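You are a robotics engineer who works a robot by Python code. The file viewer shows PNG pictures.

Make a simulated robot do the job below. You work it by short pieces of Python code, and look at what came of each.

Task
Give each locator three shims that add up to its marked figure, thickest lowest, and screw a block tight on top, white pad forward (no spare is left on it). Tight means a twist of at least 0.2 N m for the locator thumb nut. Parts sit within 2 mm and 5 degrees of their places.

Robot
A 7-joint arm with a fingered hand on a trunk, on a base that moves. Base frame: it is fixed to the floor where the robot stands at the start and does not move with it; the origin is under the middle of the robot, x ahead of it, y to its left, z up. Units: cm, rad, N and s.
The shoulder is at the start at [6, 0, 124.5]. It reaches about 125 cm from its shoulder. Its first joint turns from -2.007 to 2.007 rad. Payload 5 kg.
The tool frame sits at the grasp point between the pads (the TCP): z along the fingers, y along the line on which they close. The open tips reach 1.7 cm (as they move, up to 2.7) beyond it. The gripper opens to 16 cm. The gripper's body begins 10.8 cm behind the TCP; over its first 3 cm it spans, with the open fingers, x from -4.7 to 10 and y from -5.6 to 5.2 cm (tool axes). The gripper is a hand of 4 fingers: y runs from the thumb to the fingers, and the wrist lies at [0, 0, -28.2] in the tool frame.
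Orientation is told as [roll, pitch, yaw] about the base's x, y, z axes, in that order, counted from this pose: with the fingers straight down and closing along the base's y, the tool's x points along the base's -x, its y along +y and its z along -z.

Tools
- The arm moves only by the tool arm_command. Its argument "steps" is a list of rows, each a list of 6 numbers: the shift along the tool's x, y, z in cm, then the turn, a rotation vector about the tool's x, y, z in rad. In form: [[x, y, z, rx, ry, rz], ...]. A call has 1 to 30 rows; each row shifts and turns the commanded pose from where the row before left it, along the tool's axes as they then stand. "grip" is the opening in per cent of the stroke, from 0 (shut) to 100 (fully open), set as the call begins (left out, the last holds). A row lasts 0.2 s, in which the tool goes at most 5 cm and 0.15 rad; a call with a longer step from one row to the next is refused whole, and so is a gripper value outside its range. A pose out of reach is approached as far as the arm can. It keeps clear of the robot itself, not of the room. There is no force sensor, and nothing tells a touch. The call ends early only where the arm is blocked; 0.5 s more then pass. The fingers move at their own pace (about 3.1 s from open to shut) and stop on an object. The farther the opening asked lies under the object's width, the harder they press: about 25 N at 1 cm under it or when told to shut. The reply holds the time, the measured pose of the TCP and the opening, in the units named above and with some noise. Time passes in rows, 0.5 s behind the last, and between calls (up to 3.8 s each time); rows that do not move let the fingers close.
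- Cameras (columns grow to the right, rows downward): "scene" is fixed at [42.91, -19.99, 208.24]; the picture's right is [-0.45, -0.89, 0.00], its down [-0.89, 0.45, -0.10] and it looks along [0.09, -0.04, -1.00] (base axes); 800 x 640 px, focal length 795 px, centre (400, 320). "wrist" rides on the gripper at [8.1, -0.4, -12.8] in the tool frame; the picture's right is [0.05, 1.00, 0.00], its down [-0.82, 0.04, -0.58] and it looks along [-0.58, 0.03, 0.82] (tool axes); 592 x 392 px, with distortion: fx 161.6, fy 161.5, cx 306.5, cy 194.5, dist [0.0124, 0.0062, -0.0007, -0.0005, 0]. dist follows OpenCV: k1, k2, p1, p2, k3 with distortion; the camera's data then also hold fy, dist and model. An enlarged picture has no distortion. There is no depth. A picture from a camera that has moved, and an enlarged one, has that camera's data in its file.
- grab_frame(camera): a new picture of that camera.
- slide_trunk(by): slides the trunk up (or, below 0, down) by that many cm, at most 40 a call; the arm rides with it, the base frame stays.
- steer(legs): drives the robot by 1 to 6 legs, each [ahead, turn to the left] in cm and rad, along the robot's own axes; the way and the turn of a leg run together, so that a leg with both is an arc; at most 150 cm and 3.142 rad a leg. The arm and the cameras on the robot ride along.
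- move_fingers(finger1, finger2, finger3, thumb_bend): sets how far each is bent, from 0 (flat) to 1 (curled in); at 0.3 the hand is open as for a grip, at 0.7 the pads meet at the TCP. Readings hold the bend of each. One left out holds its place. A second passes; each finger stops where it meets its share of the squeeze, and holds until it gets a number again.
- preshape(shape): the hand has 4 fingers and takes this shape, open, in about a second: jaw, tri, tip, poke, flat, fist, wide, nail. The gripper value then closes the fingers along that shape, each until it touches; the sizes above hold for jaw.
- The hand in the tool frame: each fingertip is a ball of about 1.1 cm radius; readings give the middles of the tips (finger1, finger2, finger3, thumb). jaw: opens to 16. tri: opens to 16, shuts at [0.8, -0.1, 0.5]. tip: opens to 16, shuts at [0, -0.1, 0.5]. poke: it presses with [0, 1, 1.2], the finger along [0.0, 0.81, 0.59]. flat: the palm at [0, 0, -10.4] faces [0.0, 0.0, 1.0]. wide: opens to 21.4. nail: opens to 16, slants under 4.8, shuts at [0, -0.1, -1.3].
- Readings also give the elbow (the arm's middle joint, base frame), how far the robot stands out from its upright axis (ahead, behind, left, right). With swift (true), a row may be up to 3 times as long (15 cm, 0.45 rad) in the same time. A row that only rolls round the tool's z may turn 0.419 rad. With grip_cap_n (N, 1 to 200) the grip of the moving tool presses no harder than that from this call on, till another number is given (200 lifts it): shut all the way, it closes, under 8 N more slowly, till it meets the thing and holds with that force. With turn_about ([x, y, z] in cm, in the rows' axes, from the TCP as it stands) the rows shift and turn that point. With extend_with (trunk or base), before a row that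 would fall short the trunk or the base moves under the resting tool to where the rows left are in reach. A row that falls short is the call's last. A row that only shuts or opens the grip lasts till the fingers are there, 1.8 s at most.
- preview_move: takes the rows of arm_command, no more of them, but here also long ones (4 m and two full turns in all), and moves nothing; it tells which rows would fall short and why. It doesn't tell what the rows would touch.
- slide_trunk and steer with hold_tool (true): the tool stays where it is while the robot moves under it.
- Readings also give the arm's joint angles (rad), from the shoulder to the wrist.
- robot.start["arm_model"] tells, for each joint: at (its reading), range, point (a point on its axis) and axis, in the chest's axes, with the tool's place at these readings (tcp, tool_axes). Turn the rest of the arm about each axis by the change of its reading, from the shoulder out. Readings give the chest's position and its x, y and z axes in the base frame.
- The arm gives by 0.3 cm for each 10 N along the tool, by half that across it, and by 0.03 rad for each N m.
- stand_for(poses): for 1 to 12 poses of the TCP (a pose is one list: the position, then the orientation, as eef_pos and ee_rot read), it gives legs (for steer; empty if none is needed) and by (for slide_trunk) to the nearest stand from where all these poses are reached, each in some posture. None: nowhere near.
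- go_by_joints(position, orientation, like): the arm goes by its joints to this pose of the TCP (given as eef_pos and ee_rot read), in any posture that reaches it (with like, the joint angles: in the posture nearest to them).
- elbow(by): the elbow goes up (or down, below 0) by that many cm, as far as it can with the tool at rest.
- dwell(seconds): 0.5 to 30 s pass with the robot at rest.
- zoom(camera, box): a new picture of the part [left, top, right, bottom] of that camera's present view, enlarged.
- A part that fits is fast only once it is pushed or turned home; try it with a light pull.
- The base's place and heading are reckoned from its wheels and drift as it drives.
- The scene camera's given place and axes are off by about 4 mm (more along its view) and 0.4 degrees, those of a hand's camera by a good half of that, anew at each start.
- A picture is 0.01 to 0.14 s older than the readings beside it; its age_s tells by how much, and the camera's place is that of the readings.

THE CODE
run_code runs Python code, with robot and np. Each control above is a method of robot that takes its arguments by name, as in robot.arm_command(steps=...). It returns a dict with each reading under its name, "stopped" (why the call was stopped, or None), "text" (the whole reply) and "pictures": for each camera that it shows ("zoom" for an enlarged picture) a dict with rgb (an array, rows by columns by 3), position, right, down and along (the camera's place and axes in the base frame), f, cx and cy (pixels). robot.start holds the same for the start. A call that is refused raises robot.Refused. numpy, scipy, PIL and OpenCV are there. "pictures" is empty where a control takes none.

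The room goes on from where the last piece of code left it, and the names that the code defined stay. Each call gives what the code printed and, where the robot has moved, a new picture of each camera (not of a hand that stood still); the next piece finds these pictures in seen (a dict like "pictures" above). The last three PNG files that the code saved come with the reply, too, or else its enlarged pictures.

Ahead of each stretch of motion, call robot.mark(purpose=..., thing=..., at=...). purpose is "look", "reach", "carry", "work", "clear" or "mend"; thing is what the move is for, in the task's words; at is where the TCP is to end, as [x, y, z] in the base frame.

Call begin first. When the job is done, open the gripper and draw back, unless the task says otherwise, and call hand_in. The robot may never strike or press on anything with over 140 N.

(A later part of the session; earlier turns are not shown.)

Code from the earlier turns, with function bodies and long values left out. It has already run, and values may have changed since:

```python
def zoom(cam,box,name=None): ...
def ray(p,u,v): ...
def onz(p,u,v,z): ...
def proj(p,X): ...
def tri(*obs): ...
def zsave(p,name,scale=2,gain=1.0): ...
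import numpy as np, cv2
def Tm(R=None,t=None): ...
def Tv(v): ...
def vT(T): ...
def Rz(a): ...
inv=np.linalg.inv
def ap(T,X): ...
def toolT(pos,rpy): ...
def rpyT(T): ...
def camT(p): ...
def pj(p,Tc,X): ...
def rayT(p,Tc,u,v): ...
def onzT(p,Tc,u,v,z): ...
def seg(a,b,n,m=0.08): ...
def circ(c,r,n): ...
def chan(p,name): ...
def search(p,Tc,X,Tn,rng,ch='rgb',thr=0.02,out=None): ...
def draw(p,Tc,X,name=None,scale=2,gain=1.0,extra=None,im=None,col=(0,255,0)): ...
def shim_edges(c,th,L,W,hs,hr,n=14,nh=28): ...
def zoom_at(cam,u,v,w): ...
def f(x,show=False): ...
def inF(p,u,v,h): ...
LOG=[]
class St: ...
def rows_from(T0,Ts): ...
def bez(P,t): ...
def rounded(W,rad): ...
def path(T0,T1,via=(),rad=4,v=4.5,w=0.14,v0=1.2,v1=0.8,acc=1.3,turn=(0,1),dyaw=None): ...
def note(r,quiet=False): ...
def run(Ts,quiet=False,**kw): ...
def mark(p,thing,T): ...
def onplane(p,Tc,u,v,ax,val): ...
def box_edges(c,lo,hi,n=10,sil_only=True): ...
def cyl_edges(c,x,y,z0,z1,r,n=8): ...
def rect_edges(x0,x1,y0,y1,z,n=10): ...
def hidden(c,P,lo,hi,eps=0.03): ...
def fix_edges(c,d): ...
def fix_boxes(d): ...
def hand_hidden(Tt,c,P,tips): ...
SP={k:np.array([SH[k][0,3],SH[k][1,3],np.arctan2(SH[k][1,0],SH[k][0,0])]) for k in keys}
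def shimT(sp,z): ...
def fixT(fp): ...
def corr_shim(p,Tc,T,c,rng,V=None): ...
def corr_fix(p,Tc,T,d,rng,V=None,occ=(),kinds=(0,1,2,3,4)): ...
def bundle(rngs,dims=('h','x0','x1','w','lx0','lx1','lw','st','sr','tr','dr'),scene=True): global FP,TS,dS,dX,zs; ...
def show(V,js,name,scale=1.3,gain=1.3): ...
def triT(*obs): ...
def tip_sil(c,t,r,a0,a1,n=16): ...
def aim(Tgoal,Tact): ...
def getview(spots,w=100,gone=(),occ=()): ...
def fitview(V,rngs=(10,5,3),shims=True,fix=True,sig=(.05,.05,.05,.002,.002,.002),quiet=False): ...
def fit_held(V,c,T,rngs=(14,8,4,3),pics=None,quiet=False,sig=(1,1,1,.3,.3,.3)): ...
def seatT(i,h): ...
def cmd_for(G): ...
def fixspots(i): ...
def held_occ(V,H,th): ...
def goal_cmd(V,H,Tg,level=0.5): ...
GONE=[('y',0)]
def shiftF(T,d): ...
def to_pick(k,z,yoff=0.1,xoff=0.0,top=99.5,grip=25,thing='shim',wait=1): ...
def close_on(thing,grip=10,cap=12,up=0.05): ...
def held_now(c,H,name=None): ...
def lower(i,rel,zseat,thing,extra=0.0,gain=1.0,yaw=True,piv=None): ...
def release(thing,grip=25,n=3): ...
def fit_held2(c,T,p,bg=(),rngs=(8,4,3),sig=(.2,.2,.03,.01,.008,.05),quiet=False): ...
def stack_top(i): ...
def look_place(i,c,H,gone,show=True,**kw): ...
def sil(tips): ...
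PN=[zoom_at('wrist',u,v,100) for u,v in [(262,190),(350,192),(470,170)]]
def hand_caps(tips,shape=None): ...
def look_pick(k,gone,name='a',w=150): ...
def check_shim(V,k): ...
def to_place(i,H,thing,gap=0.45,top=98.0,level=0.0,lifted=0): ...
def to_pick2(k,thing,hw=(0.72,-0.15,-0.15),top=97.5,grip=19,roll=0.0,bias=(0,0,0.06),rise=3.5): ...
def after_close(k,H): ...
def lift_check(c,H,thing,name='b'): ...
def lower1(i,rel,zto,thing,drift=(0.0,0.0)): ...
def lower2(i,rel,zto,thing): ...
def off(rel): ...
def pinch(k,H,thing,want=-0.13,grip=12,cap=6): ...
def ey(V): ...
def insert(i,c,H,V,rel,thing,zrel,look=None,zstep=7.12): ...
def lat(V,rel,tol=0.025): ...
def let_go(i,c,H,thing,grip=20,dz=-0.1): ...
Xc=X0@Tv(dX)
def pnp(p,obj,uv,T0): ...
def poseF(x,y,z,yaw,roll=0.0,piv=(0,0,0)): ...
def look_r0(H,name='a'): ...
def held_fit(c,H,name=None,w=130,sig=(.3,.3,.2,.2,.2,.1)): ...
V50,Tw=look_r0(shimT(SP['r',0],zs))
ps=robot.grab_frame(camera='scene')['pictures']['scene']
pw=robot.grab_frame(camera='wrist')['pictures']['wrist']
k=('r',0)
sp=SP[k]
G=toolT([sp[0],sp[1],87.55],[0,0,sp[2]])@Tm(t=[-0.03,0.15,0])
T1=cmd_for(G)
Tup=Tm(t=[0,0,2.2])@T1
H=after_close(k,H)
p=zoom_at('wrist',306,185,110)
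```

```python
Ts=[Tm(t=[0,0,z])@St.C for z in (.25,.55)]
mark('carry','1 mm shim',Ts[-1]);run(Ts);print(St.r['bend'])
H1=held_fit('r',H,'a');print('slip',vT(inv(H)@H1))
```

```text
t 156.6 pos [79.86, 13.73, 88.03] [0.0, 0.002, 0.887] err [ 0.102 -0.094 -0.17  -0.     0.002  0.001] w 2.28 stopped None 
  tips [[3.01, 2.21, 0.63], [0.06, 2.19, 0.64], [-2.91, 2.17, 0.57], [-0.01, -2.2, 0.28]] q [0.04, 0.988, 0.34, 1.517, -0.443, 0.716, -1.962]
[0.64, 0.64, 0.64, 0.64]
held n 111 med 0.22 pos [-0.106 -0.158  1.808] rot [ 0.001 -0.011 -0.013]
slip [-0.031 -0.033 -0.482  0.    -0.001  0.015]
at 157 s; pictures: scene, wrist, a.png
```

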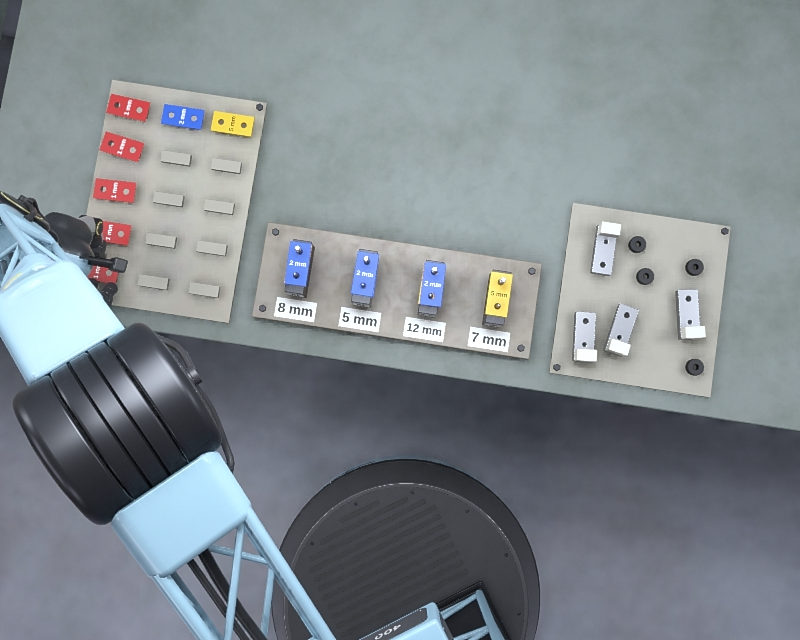

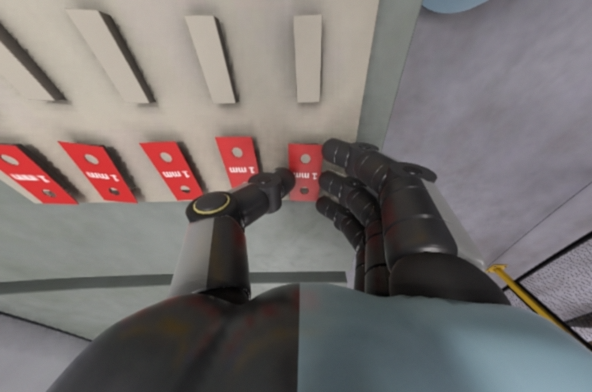

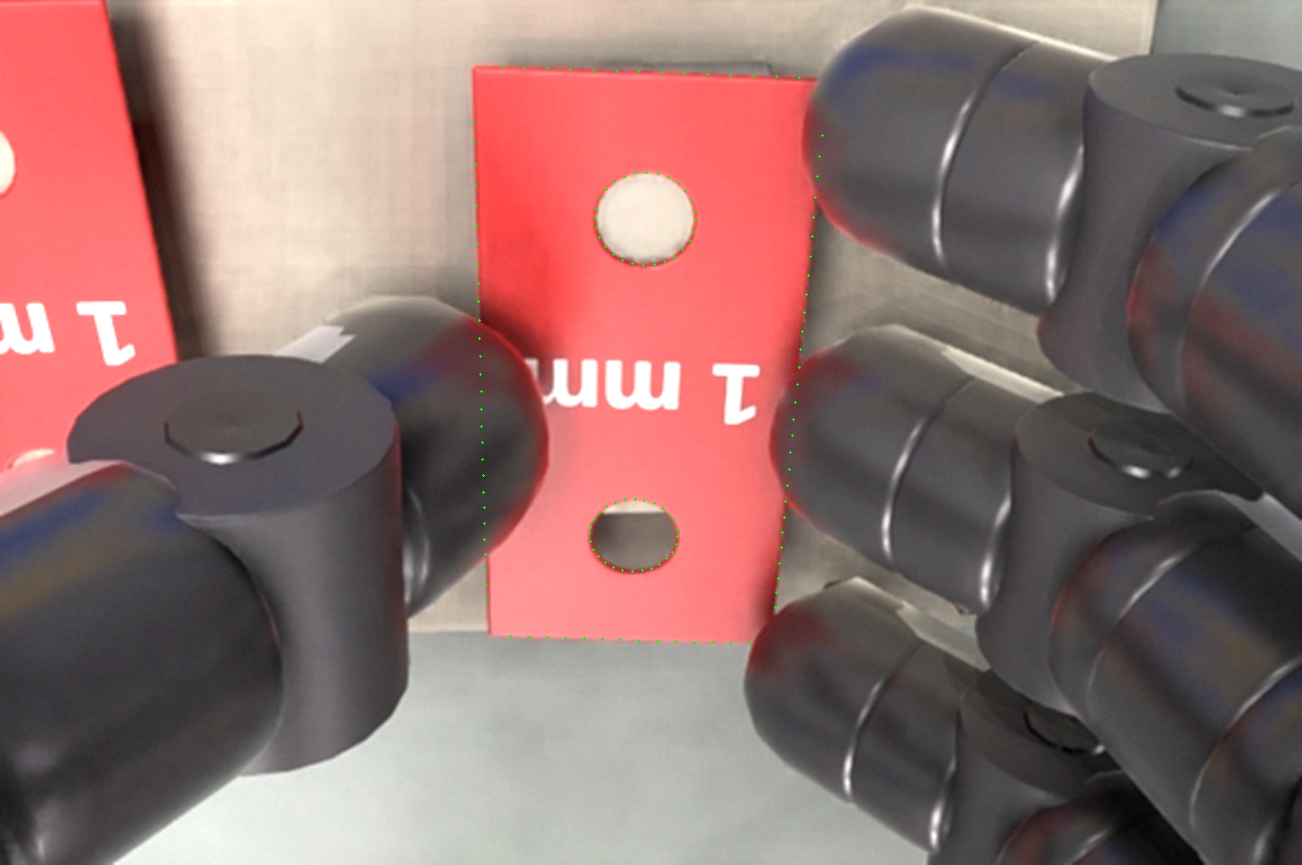

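```python
r=robot.grab_frame(camera='wrist');print(r['text'][:600])
p=zoom_at('wrist',306,185,100);zsave(p,'a',2.2,2.6)
H2=held_fit('r',H1);print(vT(inv(H1)@H2))
for L in LOG[-30:]: print(L['t'],L['shape'],L['w'],L['tips'][1],L['tips'][3],L['T'][2,3].round(2))
```

```text
taken
held n 111 med 0.27 pos [-0.114 -0.158  1.829] rot [-0.011 -0.012 -0.014]
[ 0.008  0.    -0.02   0.012 -0.002  0.001]
115.9 fingers 13.77 [ 0.07  2.06 -1.18] [ 0.01 -2.58 -1.45] 87.91
120.0 fingers 13.77 [ 0.07  2.06 -1.18] [ 0.01 -2.58 -1.45] 95.07
121.4 fingers 13.76 [ 0.07  2.06 -1.18] [ 0.01 -2.58 -1.45] 93.49
122.0 fingers 13.76 [ 0.07  2.06 -1.18] [ 0.01 -2.58 -1.45] 93.54
123.2 fingers 13.73 [ 0.07  2.06 -1.18] [ 0.01 -2.58 -1.45] 92.1
124.1 nail 2.67 [ 0.04  2.44 -1.23] [ 0.01 -2.73 -1.41] 91.87
124.7 nail 3.28 [ 0.06  2.74 -1.19] [ 0.04 -2.96 -1.41] 91.88
129.2 nail 3.24 [ 0.    2.67 -1.18] [-0.01 -3.08 -1.38] 86.02
130.8 nail 2.13 [-0.03  1.99 -1.23] [ 0.02 -2.36 -1.48] 86.15
131.9 nail 1.86 [-0.04  1.88 -1.18] [ 0.   -2.44 -1.41] 88.03
132.9 nail 1.68 [-0.01  1.7  -1.18] [-0.01 -2.27 -1.4 ] 88.03
133.8 nail 1.85 [ 0.01  2.03 -1.22] [ 0.01 -2.24 -1.39] 86.3
135.0 nail 3.32 [ 0.09  2.71 -1.15] [ 0.01 -2.93 -1.44] 86.31
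136.3 nail 1.98 [ 0.03  1.9  -1.25] [-0.02 -2.43 -1.36] 86.86
137.5 nail 1.86 [ 0.03  1.9  -1.25] [-0.04 -2.26 -1.45] 86.28
139.0 nail 1.84 [-0.06  2.   -1.25] [-0.04 -2.26 -1.45] 86.37
139.9 nail 1.79 [-0.02  1.94 -1.17] [-0.04 -2.26 -1.45] 86.28
141.0 nail 3.13 [-0.01  2.58 -1.14] [ 0.02 -2.91 -1.38] 86.24
141.9 nail 3.13 [-0.01  2.58 -1.14] [ 0.   -2.79 -1.33] 86.01
143.3 nail 2.33 [ 0.02  1.99 -1.23] [ 0.04 -2.5  -1.54] 86.06
144.2 nail 2.13 [ 0.02  1.99 -1.23] [ 0.03 -2.35 -1.41] 86.51
145.4 nail 2.05 [ 0.02  1.92 -1.13] [ 0.03 -2.35 -1.41] 86.5
146.2 nail 2.04 [ 0.02  1.92 -1.13] [ 0.03 -2.35 -1.41] 86.19
147.8 nail 3.18 [-0.06  2.6  -1.22] [ 0.01 -2.9  -1.43] 86.17
149.1 nail 3.18 [-0.06  2.6  -1.22] [ 0.01 -2.9  -1.43] 89.89
150.0 jaw 15.91 [-0.03  8.6   0.7 ] [-0.06 -8.97  0.47] 89.89
153.0 jaw 4.06 [0.03 3.   0.61] [-0.06 -3.39  0.46] 89.89
154.7 jaw 3.84 [0.03 3.   0.61] [ 0.04 -3.2   0.35] 87.56
155.8 jaw 2.66 [0.06 2.41 0.72] [-0.09 -2.6   0.32] 87.51
156.6 jaw 2.28 [0.06 2.19 0.64] [-0.01 -2.2   0.28] 88.03
at 157 s; pictures: a.png
```

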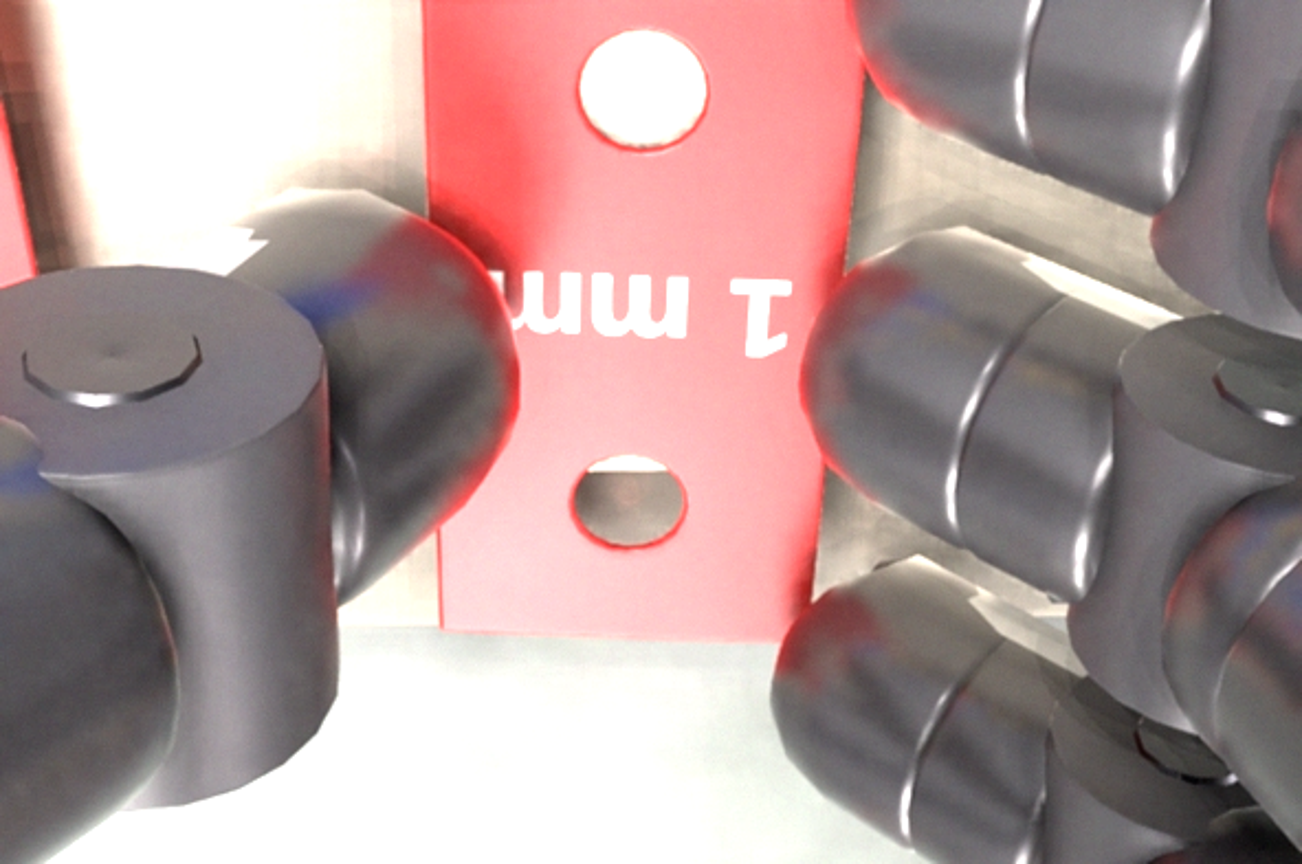

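```python
import linecache
note(robot.dwell(seconds=0.6));print(St.r['bend'])
H2=held_fit('r',H1,'a');print(vT(inv(H1)@H2))
```

```text
t 157.3 pos [79.85, 13.73, 88.06] [0.0, 0.002, 0.887] err [ 0.108 -0.086 -0.2   -0.     0.002  0.001] w 1.84 stopped None 
  tips [[2.95, 1.96, 0.61], [0.01, 1.89, 0.61], [-3.0, 1.92, 0.49], [-0.01, -2.09, 0.44]] q [0.04, 0.988, 0.34, 1.517, -0.442, 0.716, -1.962]
[0.66, 0.66, 0.66, 0.65]
held n 106 med 0.28 pos [-0.118 -0.216  1.873] rot [-0.    -0.013 -0.002]
[ 0.01  -0.058 -0.065  0.001 -0.003 -0.01 ]
at 157 s; pictures: scene, wrist, a.png
```

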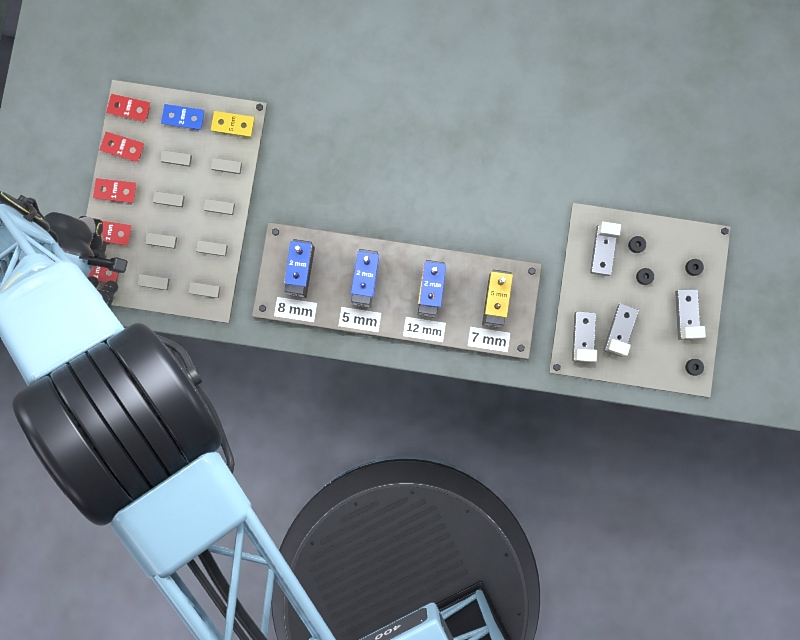

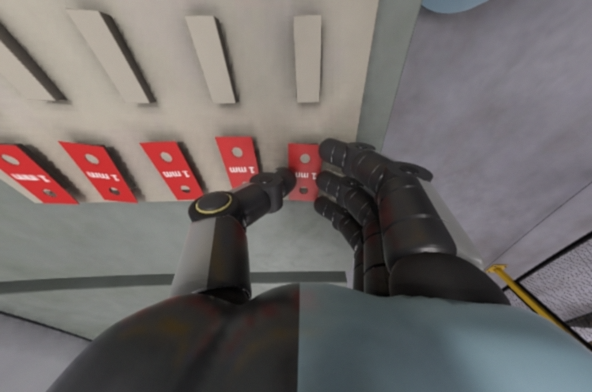

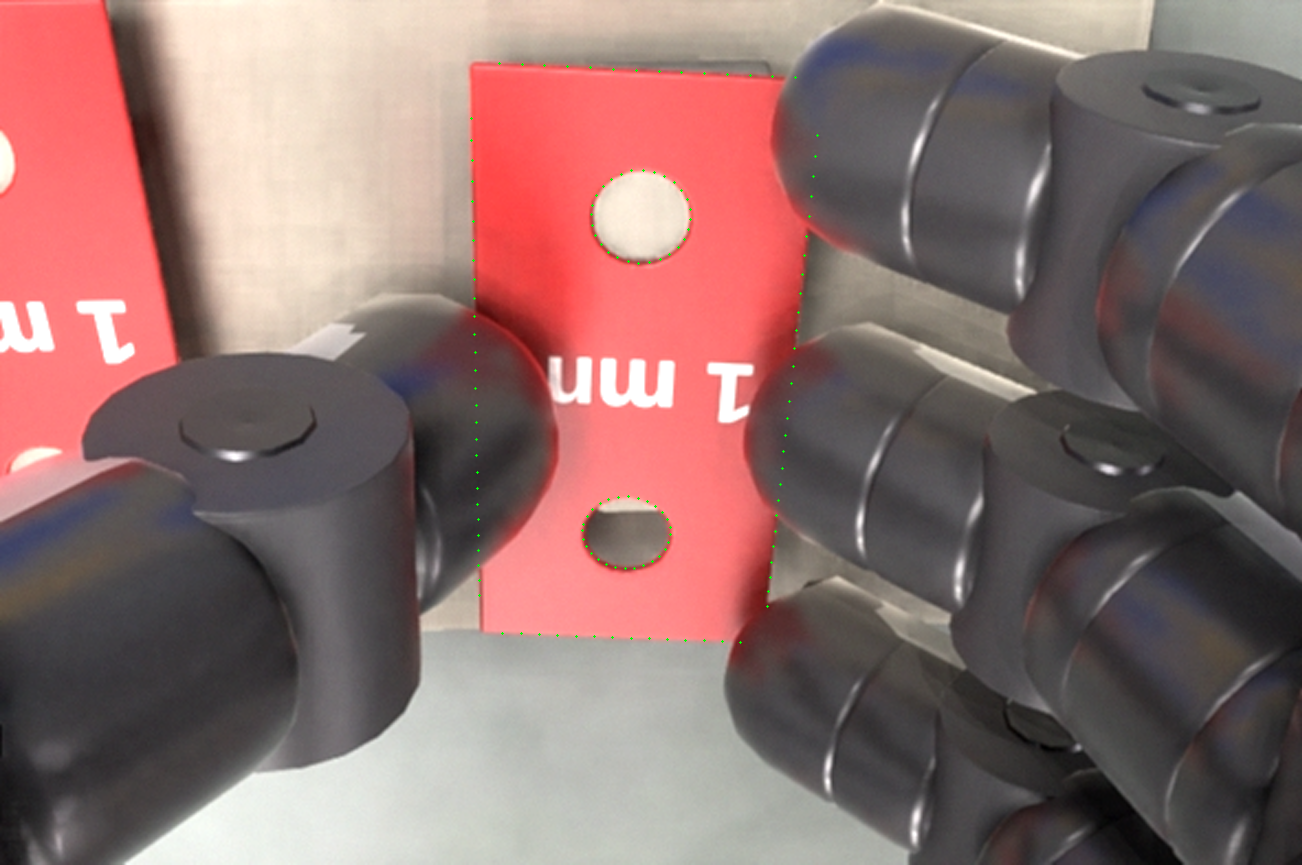

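```python
mark('reach','1 mm shim',St.C)
run([St.C],grip=3,grip_cap_n=3);print(St.r['bend'])
H3=held_fit('r',H2,'a');print(vT(inv(H2)@H3))
```

```text
t 157.9 pos [79.84, 13.74, 88.07] [0.0, 0.002, 0.887] err [ 0.107 -0.072 -0.21  -0.     0.002  0.001] w 1.84 stopped None 
  tips [[3.04, 1.74, 0.66], [0.04, 1.78, 0.57], [-3.02, 1.85, 0.61], [0.05, -1.99, 0.26]] q [0.042, 0.988, 0.34, 1.517, -0.442, 0.716, -1.962]
[0.67, 0.66, 0.66, 0.65]
held n 97 med 0.25 pos [-0.112 -0.236  1.873] rot [ 0.005 -0.011  0.001]
[-0.006 -0.02   0.    -0.006  0.002 -0.003]
at 158 s; pictures: scene, wrist, a.png
```

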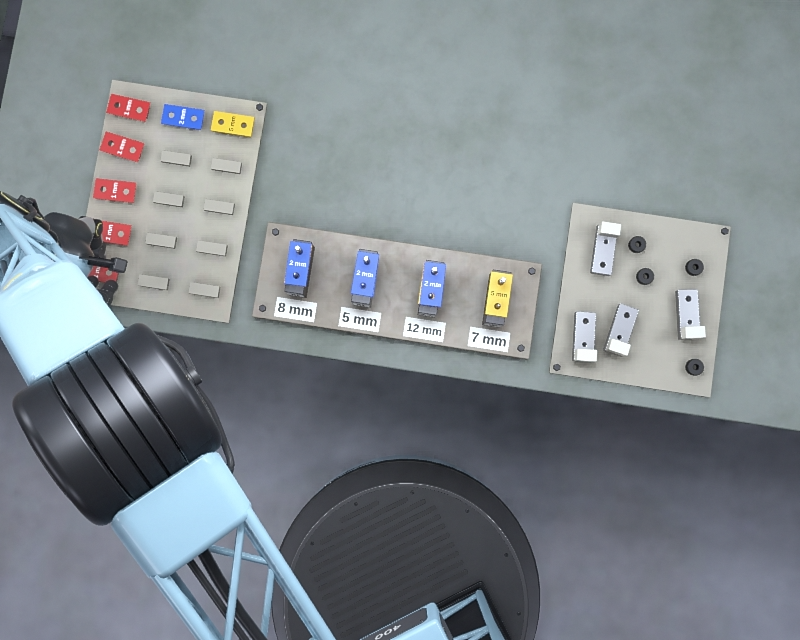

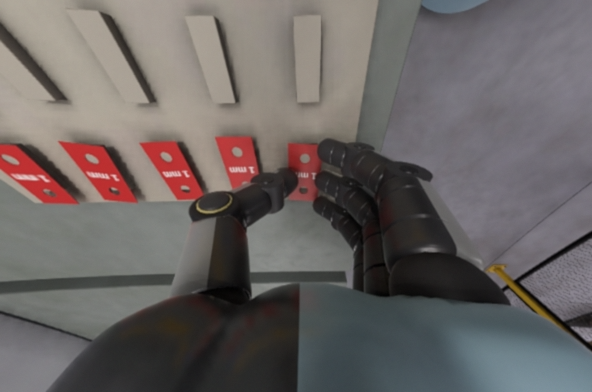

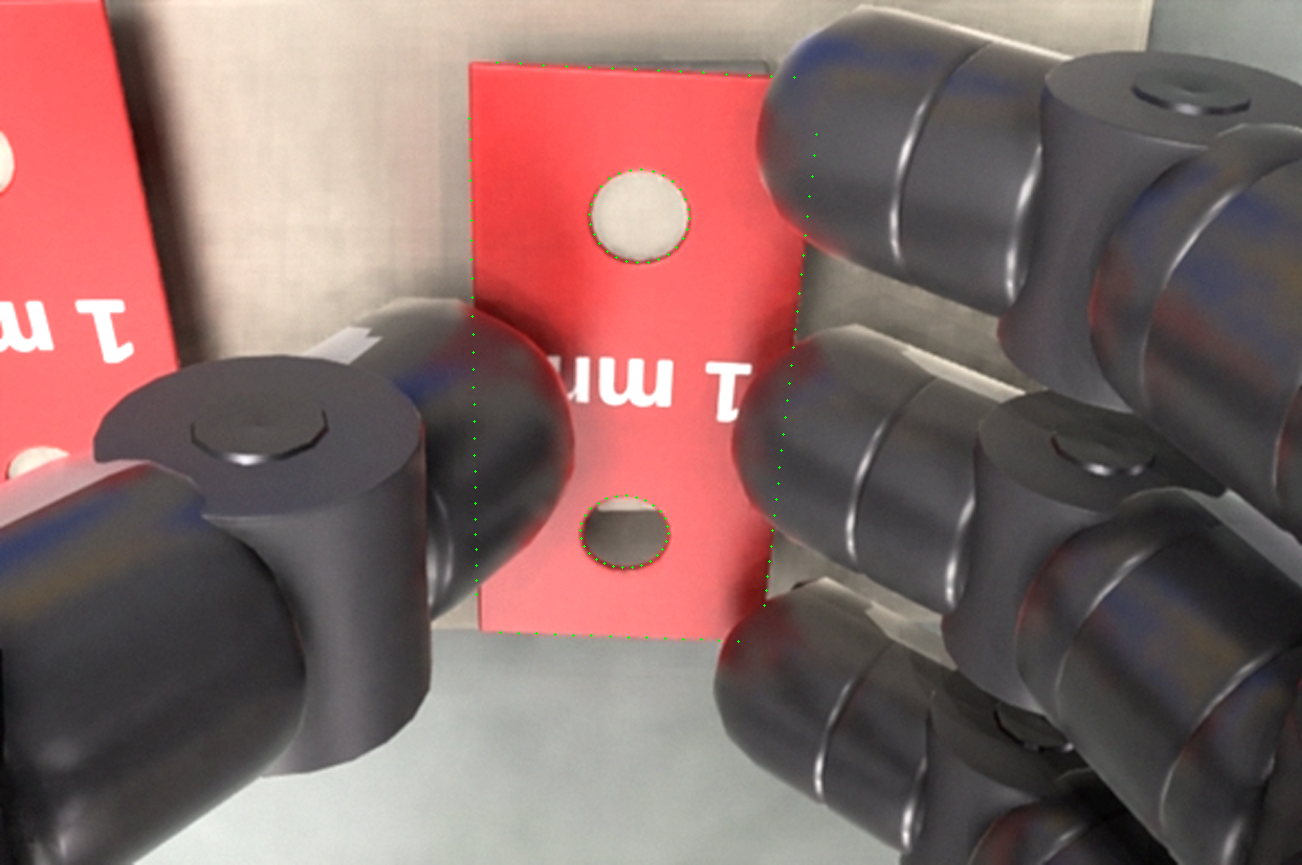

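```python
note(robot.dwell(seconds=1.5));print(St.r['bend'])
H4=held_fit('r',H3,'a');print(vT(inv(H3)@H4))
```

```text
t 159.4 pos [79.84, 13.73, 88.08] [0.0, 0.0, 0.887] err [ 0.115 -0.079 -0.22   0.     0.     0.001] w 1.82 stopped None 
  tips [[3.04, 1.74, 0.66], [0.04, 1.78, 0.57], [-3.02, 1.85, 0.61], [0.05, -1.99, 0.26]] q [0.042, 0.988, 0.34, 1.517, -0.442, 0.716, -1.962]
[0.67, 0.66, 0.66, 0.65]
held n 96 med 0.25 pos [-0.111 -0.234  1.871] rot [ 0.005 -0.011  0.001]
[-0.     0.002  0.002  0.     0.001 -0.   ]
at 159 s; pictures: scene, wrist, a.png
```

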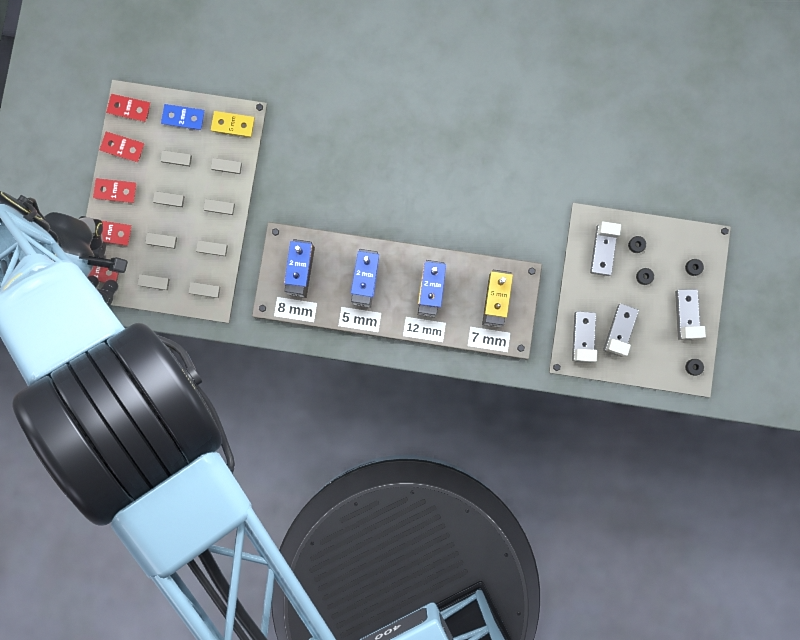

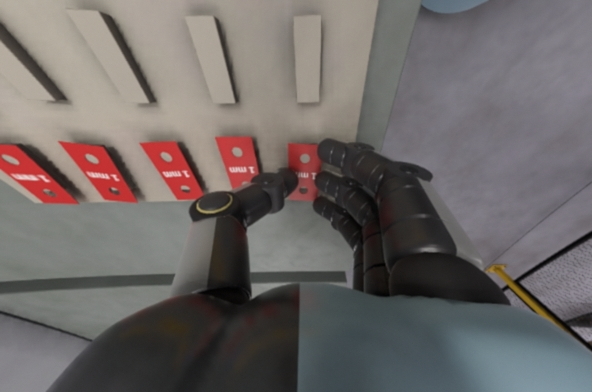

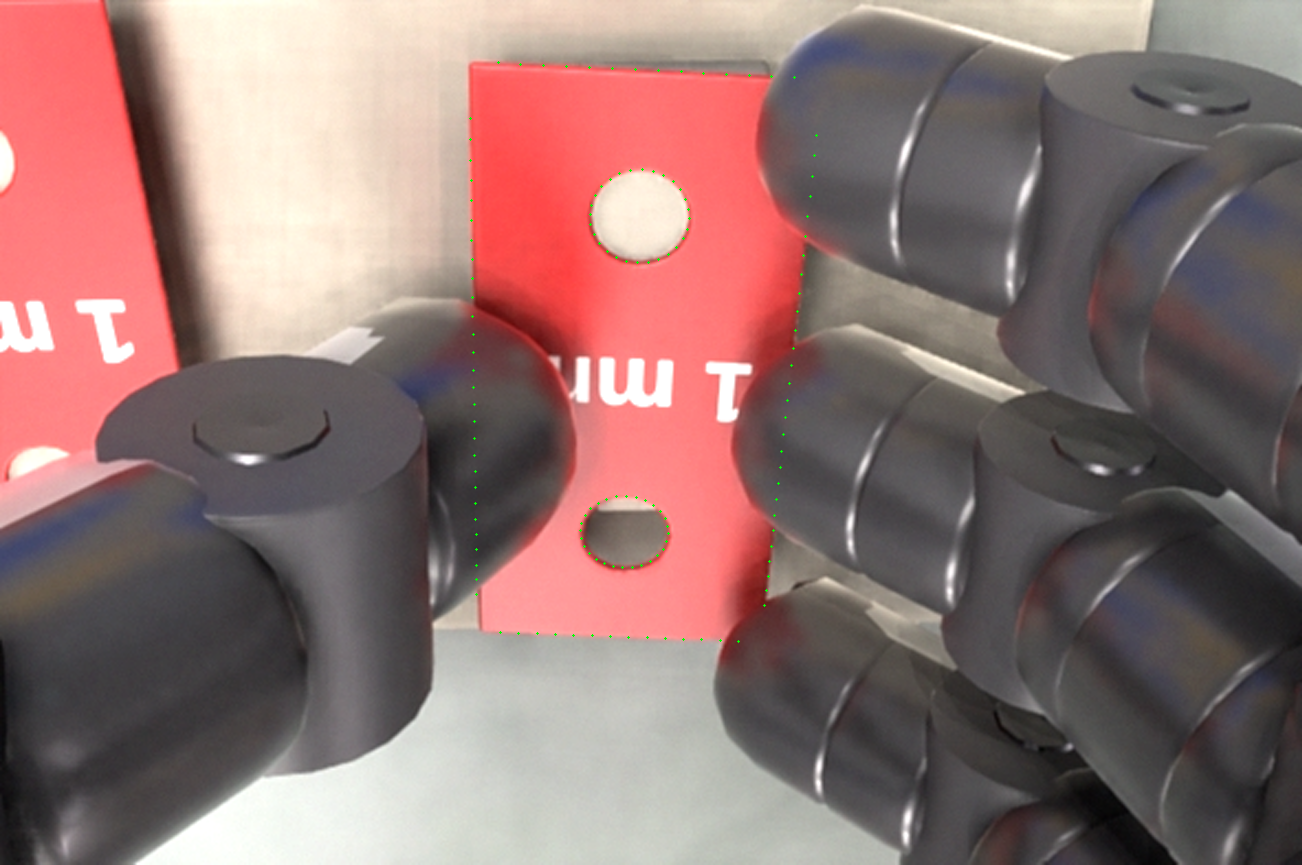

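```python
Ts=[Tm(t=[0,0,z])@St.C for z in (.2,.5)]
mark('carry','1 mm shim',Ts[-1]);run(Ts);print(St.r['bend'])
H5=held_fit('r',H4,'a');print('slip',vT(inv(H4)@H5))
```

```text
t 160.9 pos [79.86, 13.7, 88.44] [0.0, 0.002, 0.887] err [ 0.125 -0.113 -0.08  -0.     0.002  0.001] w 0.66 stopped None 
  tips [[2.96, 1.3, 0.64], [0.03, 1.29, 0.62], [-3.05, 1.35, 0.58], [0.02, -1.47, 0.39]] q [0.042, 0.981, 0.342, 1.522, -0.442, 0.719, -1.962]
[0.69, 0.69, 0.69, 0.68]
held n 79 med 0.25 pos [-0.108 -0.335  2.297] rot [ 0.008 -0.009  0.004]
slip [-0.008 -0.099 -0.427 -0.003  0.002 -0.003]
at 161 s; pictures: scene, wrist, a.png
```

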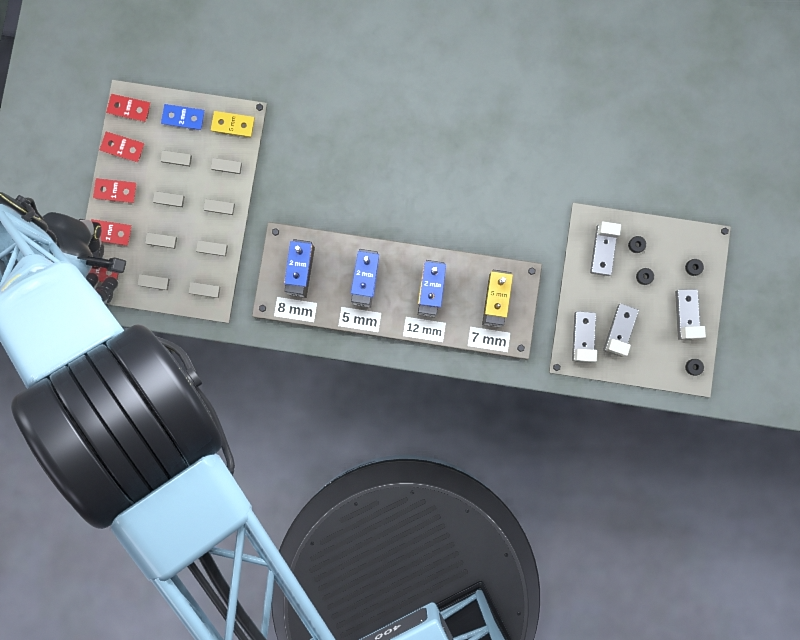

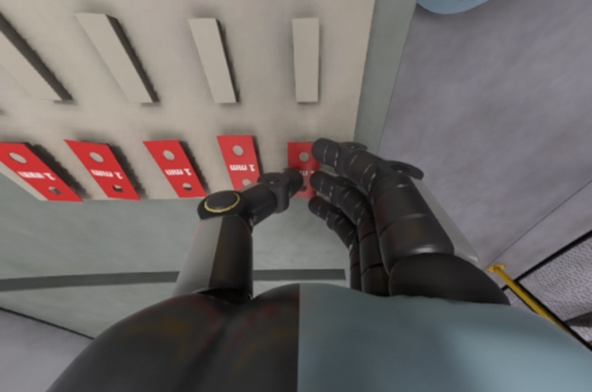

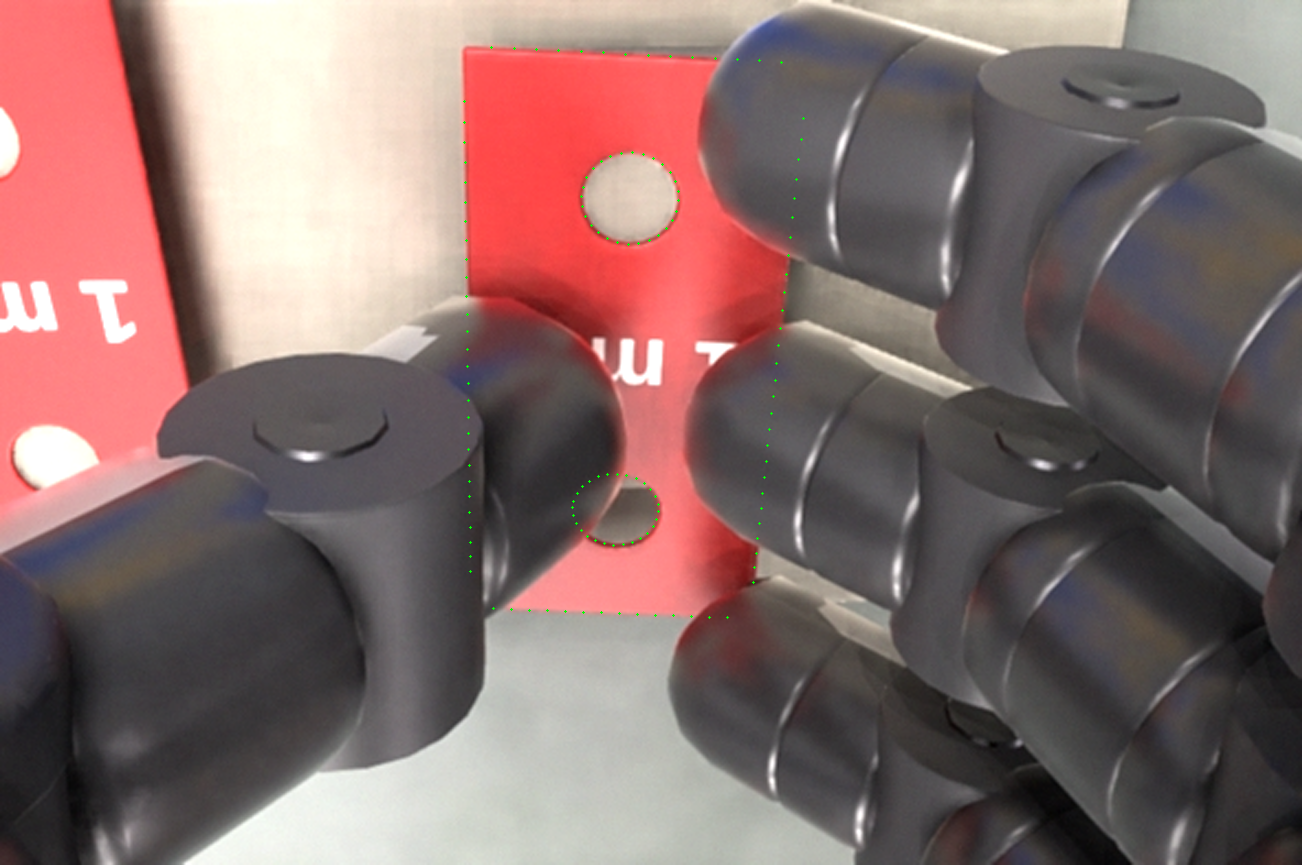

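```python
for j,L in enumerate(LOG):
    print(j,L['t'],L['shape'][:4],L['w'],L['tips'][1][1:],L['tips'][3][1:],'z',L['T'][2,3].round(2),'dz',(L['T'][2,3]-L['C'][2,3]).round(2),'roll',vT(inv(toolT([0,0,0],[0,0,rpyT(L['T'])[2]]))@Tm(L['T'][:3,:3]))[3].round(3))
```

```text
0 2.8 jaw 4.96 [3.38 0.62] [-3.83  0.33] z 93.16 dz 0.16 roll 0.005
1 4.2 jaw 3.79 [2.92 0.58] [-3.14  0.43] z 87.48 dz 0.38 roll 0.001
2 5.2 jaw 2.84 [2.24 0.58] [-2.85  0.41] z 87.48 dz 0.21 roll 0.001
3 8.8 jaw 2.73 [2.3  0.73] [-2.68  0.4 ] z 96.35 dz 0.02 roll 0.004
4 10.3 jaw 2.77 [2.28 0.57] [-2.81  0.35] z 95.19 dz 0.06 roll -0.001
5 11.5 jaw 2.76 [2.28 0.57] [-2.68  0.36] z 92.5 dz 0.02 roll -0.001
6 12.3 jaw 3.14 [2.72 0.64] [-3.03  0.34] z 92.44 dz 0.08 roll -0.003
7 16.4 jaw 3.87 [3.09 0.73] [-3.34  0.42] z 87.44 dz 0.12 roll 0.001
8 17.3 jaw 2.72 [2.37 0.66] [-2.7   0.36] z 87.44 dz 0.07 roll 0.005
9 21.3 jaw 2.76 [2.44 0.66] [-2.66  0.42] z 96.53 dz 0.09 roll 0.001
10 23.7 jaw 2.76 [2.44 0.66] [-2.66  0.42] z 92.07 dz 0.03 roll 0.0
11 25.1 jaw 3.78 [3.09 0.66] [-3.21  0.39] z 92.07 dz 0.03 roll 0.0
12 28.9 jaw 3.8 [2.98 0.57] [-3.21  0.39] z 87.52 dz 0.18 roll 0.003
13 30.0 jaw 2.89 [2.46 0.58] [-2.73  0.35] z 87.47 dz 0.08 roll 0.003
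14 33.9 jaw 2.88 [2.46 0.58] [-2.53  0.41] z 96.54 dz 0.18 roll 0.005
15 36.1 jaw 2.89 [2.46 0.58] [-2.53  0.41] z 92.53 dz 0.01 roll 0.006
16 37.4 jaw 3.7 [2.9 0.6] [-3.19  0.44] z 92.51 dz -0.01 roll 0.006
17 41.5 jaw 3.71 [2.9 0.6] [-3.08  0.42] z 87.42 dz 0.08 roll -0.001
18 42.5 jaw 2.89 [2.59 0.69] [-2.59  0.37] z 87.4 dz 0.01 roll -0.001
19 46.6 jaw 2.8 [2.42 0.66] [-2.59  0.37] z 96.48 dz 0.09 roll 0.002
20 48.9 jaw 2.75 [2.5  0.67] [-2.59  0.37] z 92.58 dz 0.14 roll 0.002
21 50.2 jaw 3.76 [2.99 0.71] [-3.21  0.37] z 92.58 dz 0.14 roll 0.002
22 51.4 jaw 3.76 [2.99 0.71] [-3.21  0.37] z 99.69 dz 0.19 roll 0.002
23 52.3 nail 15.99 [8.95 0.66] [-9.    0.66] z 99.64 dz 0.14 roll 0.002
24 56.2 nail 3.92 [ 3.01 -1.16] [-3.34 -1.41] z 91.37 dz -0.05 roll 0.004
25 57.6 nail 3.95 [ 3.01 -1.16] [-3.34 -1.41] z 86.05 dz 0.06 roll 0.004
26 59.4 nail 2.34 [ 2.12 -1.21] [-2.5  -1.36] z 86.03 dz 0.08 roll 0.004
27 60.4 nail 2.19 [ 2.  -1.2] [-2.5  -1.36] z 87.89 dz 0.04 roll 0.004
28 64.1 nail 2.19 [ 2.  -1.2] [-2.5  -1.36] z 95.23 dz 0.17 roll 0.004
29 66.1 nail 2.74 [ 2.08 -1.51] [-2.62 -1.56] z 92.95 dz 1.13 roll 0.006
30 67.2 nail 2.21 [ 2.04 -1.32] [-2.5  -1.46] z 93.54 dz 0.02 roll 0.005
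31 68.3 nail 2.21 [ 2.04 -1.32] [-2.5  -1.46] z 93.11 dz 0.19 roll 0.005
32 69.5 nail 2.2 [ 2.04 -1.32] [-2.5  -1.46] z 91.82 dz 0.09 roll 0.005
33 71.2 nail 3.82 [ 2.91 -1.24] [-3.29 -1.47] z 91.84 dz 0.16 roll 0.005
34 75.1 nail 3.1 [ 2.6 -1.2] [-2.85 -1.4 ] z 86.23 dz 0.24 roll 0.003
35 76.4 nail 2.29 [ 1.94 -1.21] [-2.47 -1.42] z 86.27 dz 0.36 roll 0.001
36 77.4 fing 13.08 [ 2.09 -1.23] [-2.47 -1.42] z 86.28 dz 0.37 roll 0.001
37 78.5 fing 13.12 [ 2.09 -1.23] [-2.47 -1.42] z 87.9 dz -0.01 roll 0.003
38 82.4 fing 13.12 [ 2.09 -1.23] [-2.47 -1.42] z 95.16 dz 0.14 roll 0.0
39 84.3 fing 13.42 [ 2.06 -1.27] [-2.56 -1.51] z 93.13 dz 0.33 roll 0.001
40 85.0 fing 13.81 [ 2.06 -1.27] [-2.56 -1.51] z 93.11 dz 0.31 roll 0.001
41 85.8 fing 13.75 [ 2.12 -1.23] [-2.56 -1.51] z 93.41 dz 0.11 roll 0.0
42 86.2 fing 13.73 [ 2.12 -1.23] [-2.56 -1.51] z 93.42 dz 0.14 roll 0.0
43 87.4 fing 13.74 [ 2.12 -1.23] [-2.44 -1.32] z 92.05 dz 0.25 roll 0.0
44 88.0 fing 13.72 [ 2.12 -1.23] [-2.44 -1.32] z 91.61 dz 0.13 roll 0.0
45 89.3 fing 14.81 [ 2.27 -0.73] [-3.69 -0.87] z 91.58 dz 0.1 roll 0.0
46 90.9 fing 14.81 [ 2.38 -0.42] [-3.69 -0.87] z 98.19 dz 0.19 roll 0.0
47 94.4 nail 3.15 [ 2.66 -1.13] [-2.92 -1.34] z 90.82 dz 0.12 roll 0.001
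48 95.7 nail 3.15 [ 2.66 -1.13] [-2.92 -1.34] z 86.19 dz 0.07 roll 0.001
49 97.0 nail 2.31 [ 2.12 -1.27] [-2.46 -1.39] z 86.24 dz 0.18 roll -0.003
50 98.0 fing 12.97 [ 2.12 -1.27] [-2.39 -1.42] z 86.23 dz 0.17 roll -0.001
51 99.1 fing 13.56 [ 2.12 -1.27] [-2.53 -1.42] z 88.01 dz -0.05 roll 0.0
52 103.3 fing 13.67 [ 2.12 -1.27] [-2.4  -1.37] z 95.21 dz 0.22 roll 0.006
53 104.4 fing 13.67 [ 2.12 -1.27] [-2.4  -1.37] z 93.55 dz 0.09 roll 0.006
54 105.0 fing 13.67 [ 2.12 -1.27] [-2.4  -1.37] z 93.5 dz 0.08 roll 0.006
55 105.6 fing 13.67 [ 2.12 -1.27] [-2.4  -1.37] z 93.49 dz 0.11 roll 0.004
56 106.2 fing 13.67 [ 2.12 -1.27] [-2.4  -1.37] z 93.49 dz 0.15 roll 0.006
57 107.5 fing 13.59 [ 2.12 -1.27] [-2.4  -1.37] z 91.95 dz 0.17 roll 0.006
58 108.9 nail 2.96 [ 2.54 -1.14] [-2.8  -1.55] z 91.91 dz 0.23 roll 0.006
59 112.9 nail 3.17 [ 2.65 -1.18] [-2.85 -1.41] z 86.14 dz 0.15 roll 0.003
60 113.8 nail 2.58 [ 2.25 -1.26] [-2.51 -1.47] z 86.05 dz 0.18 roll 0.002
61 114.8 fing 13.77 [ 2.06 -1.18] [-2.58 -1.45] z 86.08 dz 0.21 roll 0.003
62 115.9 fing 13.77 [ 2.06 -1.18] [-2.58 -1.45] z 87.91 dz 0.04 roll 0.003
63 120.0 fing 13.77 [ 2.06 -1.18] [-2.58 -1.45] z 95.07 dz 0.11 roll 0.003
64 121.4 fing 13.76 [ 2.06 -1.18] [-2.58 -1.45] z 93.49 dz 0.02 roll 0.005
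65 122.0 fing 13.76 [ 2.06 -1.18] [-2.58 -1.45] z 93.54 dz 0.11 roll 0.005
66 123.2 fing 13.73 [ 2.06 -1.18] [-2.58 -1.45] z 92.1 dz 0.28 roll 0.005
67 124.1 nail 2.67 [ 2.44 -1.23] [-2.73 -1.41] z 91.87 dz 0.2 roll 0.004
68 124.7 nail 3.28 [ 2.74 -1.19] [-2.96 -1.41] z 91.88 dz 0.21 roll 0.004
69 129.2 nail 3.24 [ 2.67 -1.18] [-3.08 -1.38] z 86.02 dz 0.1 roll -0.001
70 130.8 nail 2.13 [ 1.99 -1.23] [-2.36 -1.48] z 86.15 dz 0.23 roll -0.002
71 131.9 nail 1.86 [ 1.88 -1.18] [-2.44 -1.41] z 88.03 dz 0.11 roll -0.002
72 132.9 nail 1.68 [ 1.7  -1.18] [-2.27 -1.4 ] z 88.03 dz 0.11 roll -0.002
73 133.8 nail 1.85 [ 2.03 -1.22] [-2.24 -1.39] z 86.3 dz 0.08 roll -0.002
74 135.0 nail 3.32 [ 2.71 -1.15] [-2.93 -1.44] z 86.31 dz 0.09 roll -0.002
75 136.3 nail 1.98 [ 1.9  -1.25] [-2.43 -1.36] z 86.86 dz 0.08 roll 0.042
76 137.5 nail 1.86 [ 1.9  -1.25] [-2.26 -1.45] z 86.28 dz 0.08 roll 0.042
77 139.0 nail 1.84 [ 2.   -1.25] [-2.26 -1.45] z 86.37 dz 0.24 roll 0.042
78 139.9 nail 1.79 [ 1.94 -1.17] [-2.26 -1.45] z 86.28 dz 0.15 roll 0.042
79 141.0 nail 3.13 [ 2.58 -1.14] [-2.91 -1.38] z 86.24 dz 0.11 roll 0.042
80 141.9 nail 3.13 [ 2.58 -1.14] [-2.79 -1.33] z 86.01 dz 0.05 roll -0.024
81 143.3 nail 2.33 [ 1.99 -1.23] [-2.5  -1.54] z 86.06 dz 0.1 roll -0.024
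82 144.2 nail 2.13 [ 1.99 -1.23] [-2.35 -1.41] z 86.51 dz 0.1 roll -0.024
83 145.4 nail 2.05 [ 1.92 -1.13] [-2.35 -1.41] z 86.5 dz 0.09 roll -0.024
84 146.2 nail 2.04 [ 1.92 -1.13] [-2.35 -1.41] z 86.19 dz 0.11 roll -0.024
85 147.8 nail 3.18 [ 2.6  -1.22] [-2.9  -1.43] z 86.17 dz 0.09 roll -0.024
86 149.1 nail 3.18 [ 2.6  -1.22] [-2.9  -1.43] z 89.89 dz 0.22 roll -0.0
87 150.0 jaw 15.91 [8.6 0.7] [-8.97  0.47] z 89.89 dz 0.22 roll -0.0
88 153.0 jaw 4.06 [3.   0.61] [-3.39  0.46] z 89.89 dz 0.22 roll -0.0
89 154.7 jaw 3.84 [3.   0.61] [-3.2   0.35] z 87.56 dz 0.09 roll -0.0
90 155.8 jaw 2.66 [2.41 0.72] [-2.6   0.32] z 87.51 dz 0.2 roll 0.002
91 156.6 jaw 2.28 [2.19 0.64] [-2.2   0.28] z 88.03 dz 0.17 roll -0.0
92 157.3 jaw 1.84 [1.89 0.61] [-2.09  0.44] z 88.06 dz 0.2 roll -0.0
93 157.9 jaw 1.84 [1.78 0.57] [-1.99  0.26] z 88.07 dz 0.21 roll -0.0
94 159.4 jaw 1.82 [1.78 0.57] [-1.99  0.26] z 88.08 dz 0.22 roll 0.0
95 160.9 jaw 0.66 [1.29 0.62] [-1.47  0.39] z 88.44 dz 0.08 roll -0.0
at 161 s; pictures: none, as the robot has not moved
```

```python
tips=np.array([[3,12.42,-1.46],[0,3.01,-1.16],[-3,12.4,-1.45],[0,-3.34,-1.41]])
for n,q in zip('abc',PN):
    im=np.clip(255*(q['rgb']/255.)**0.55*1.3,0,255).astype(np.uint8)
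    im=cv2.resize(im,None,fx=2,fy=2,interpolation=cv2.INTER_CUBIC)
    draw(q,Xc,sil(tips),n,2,im=im)
```

```text
at 161 s; pictures: a.png, b.png, c.png
```

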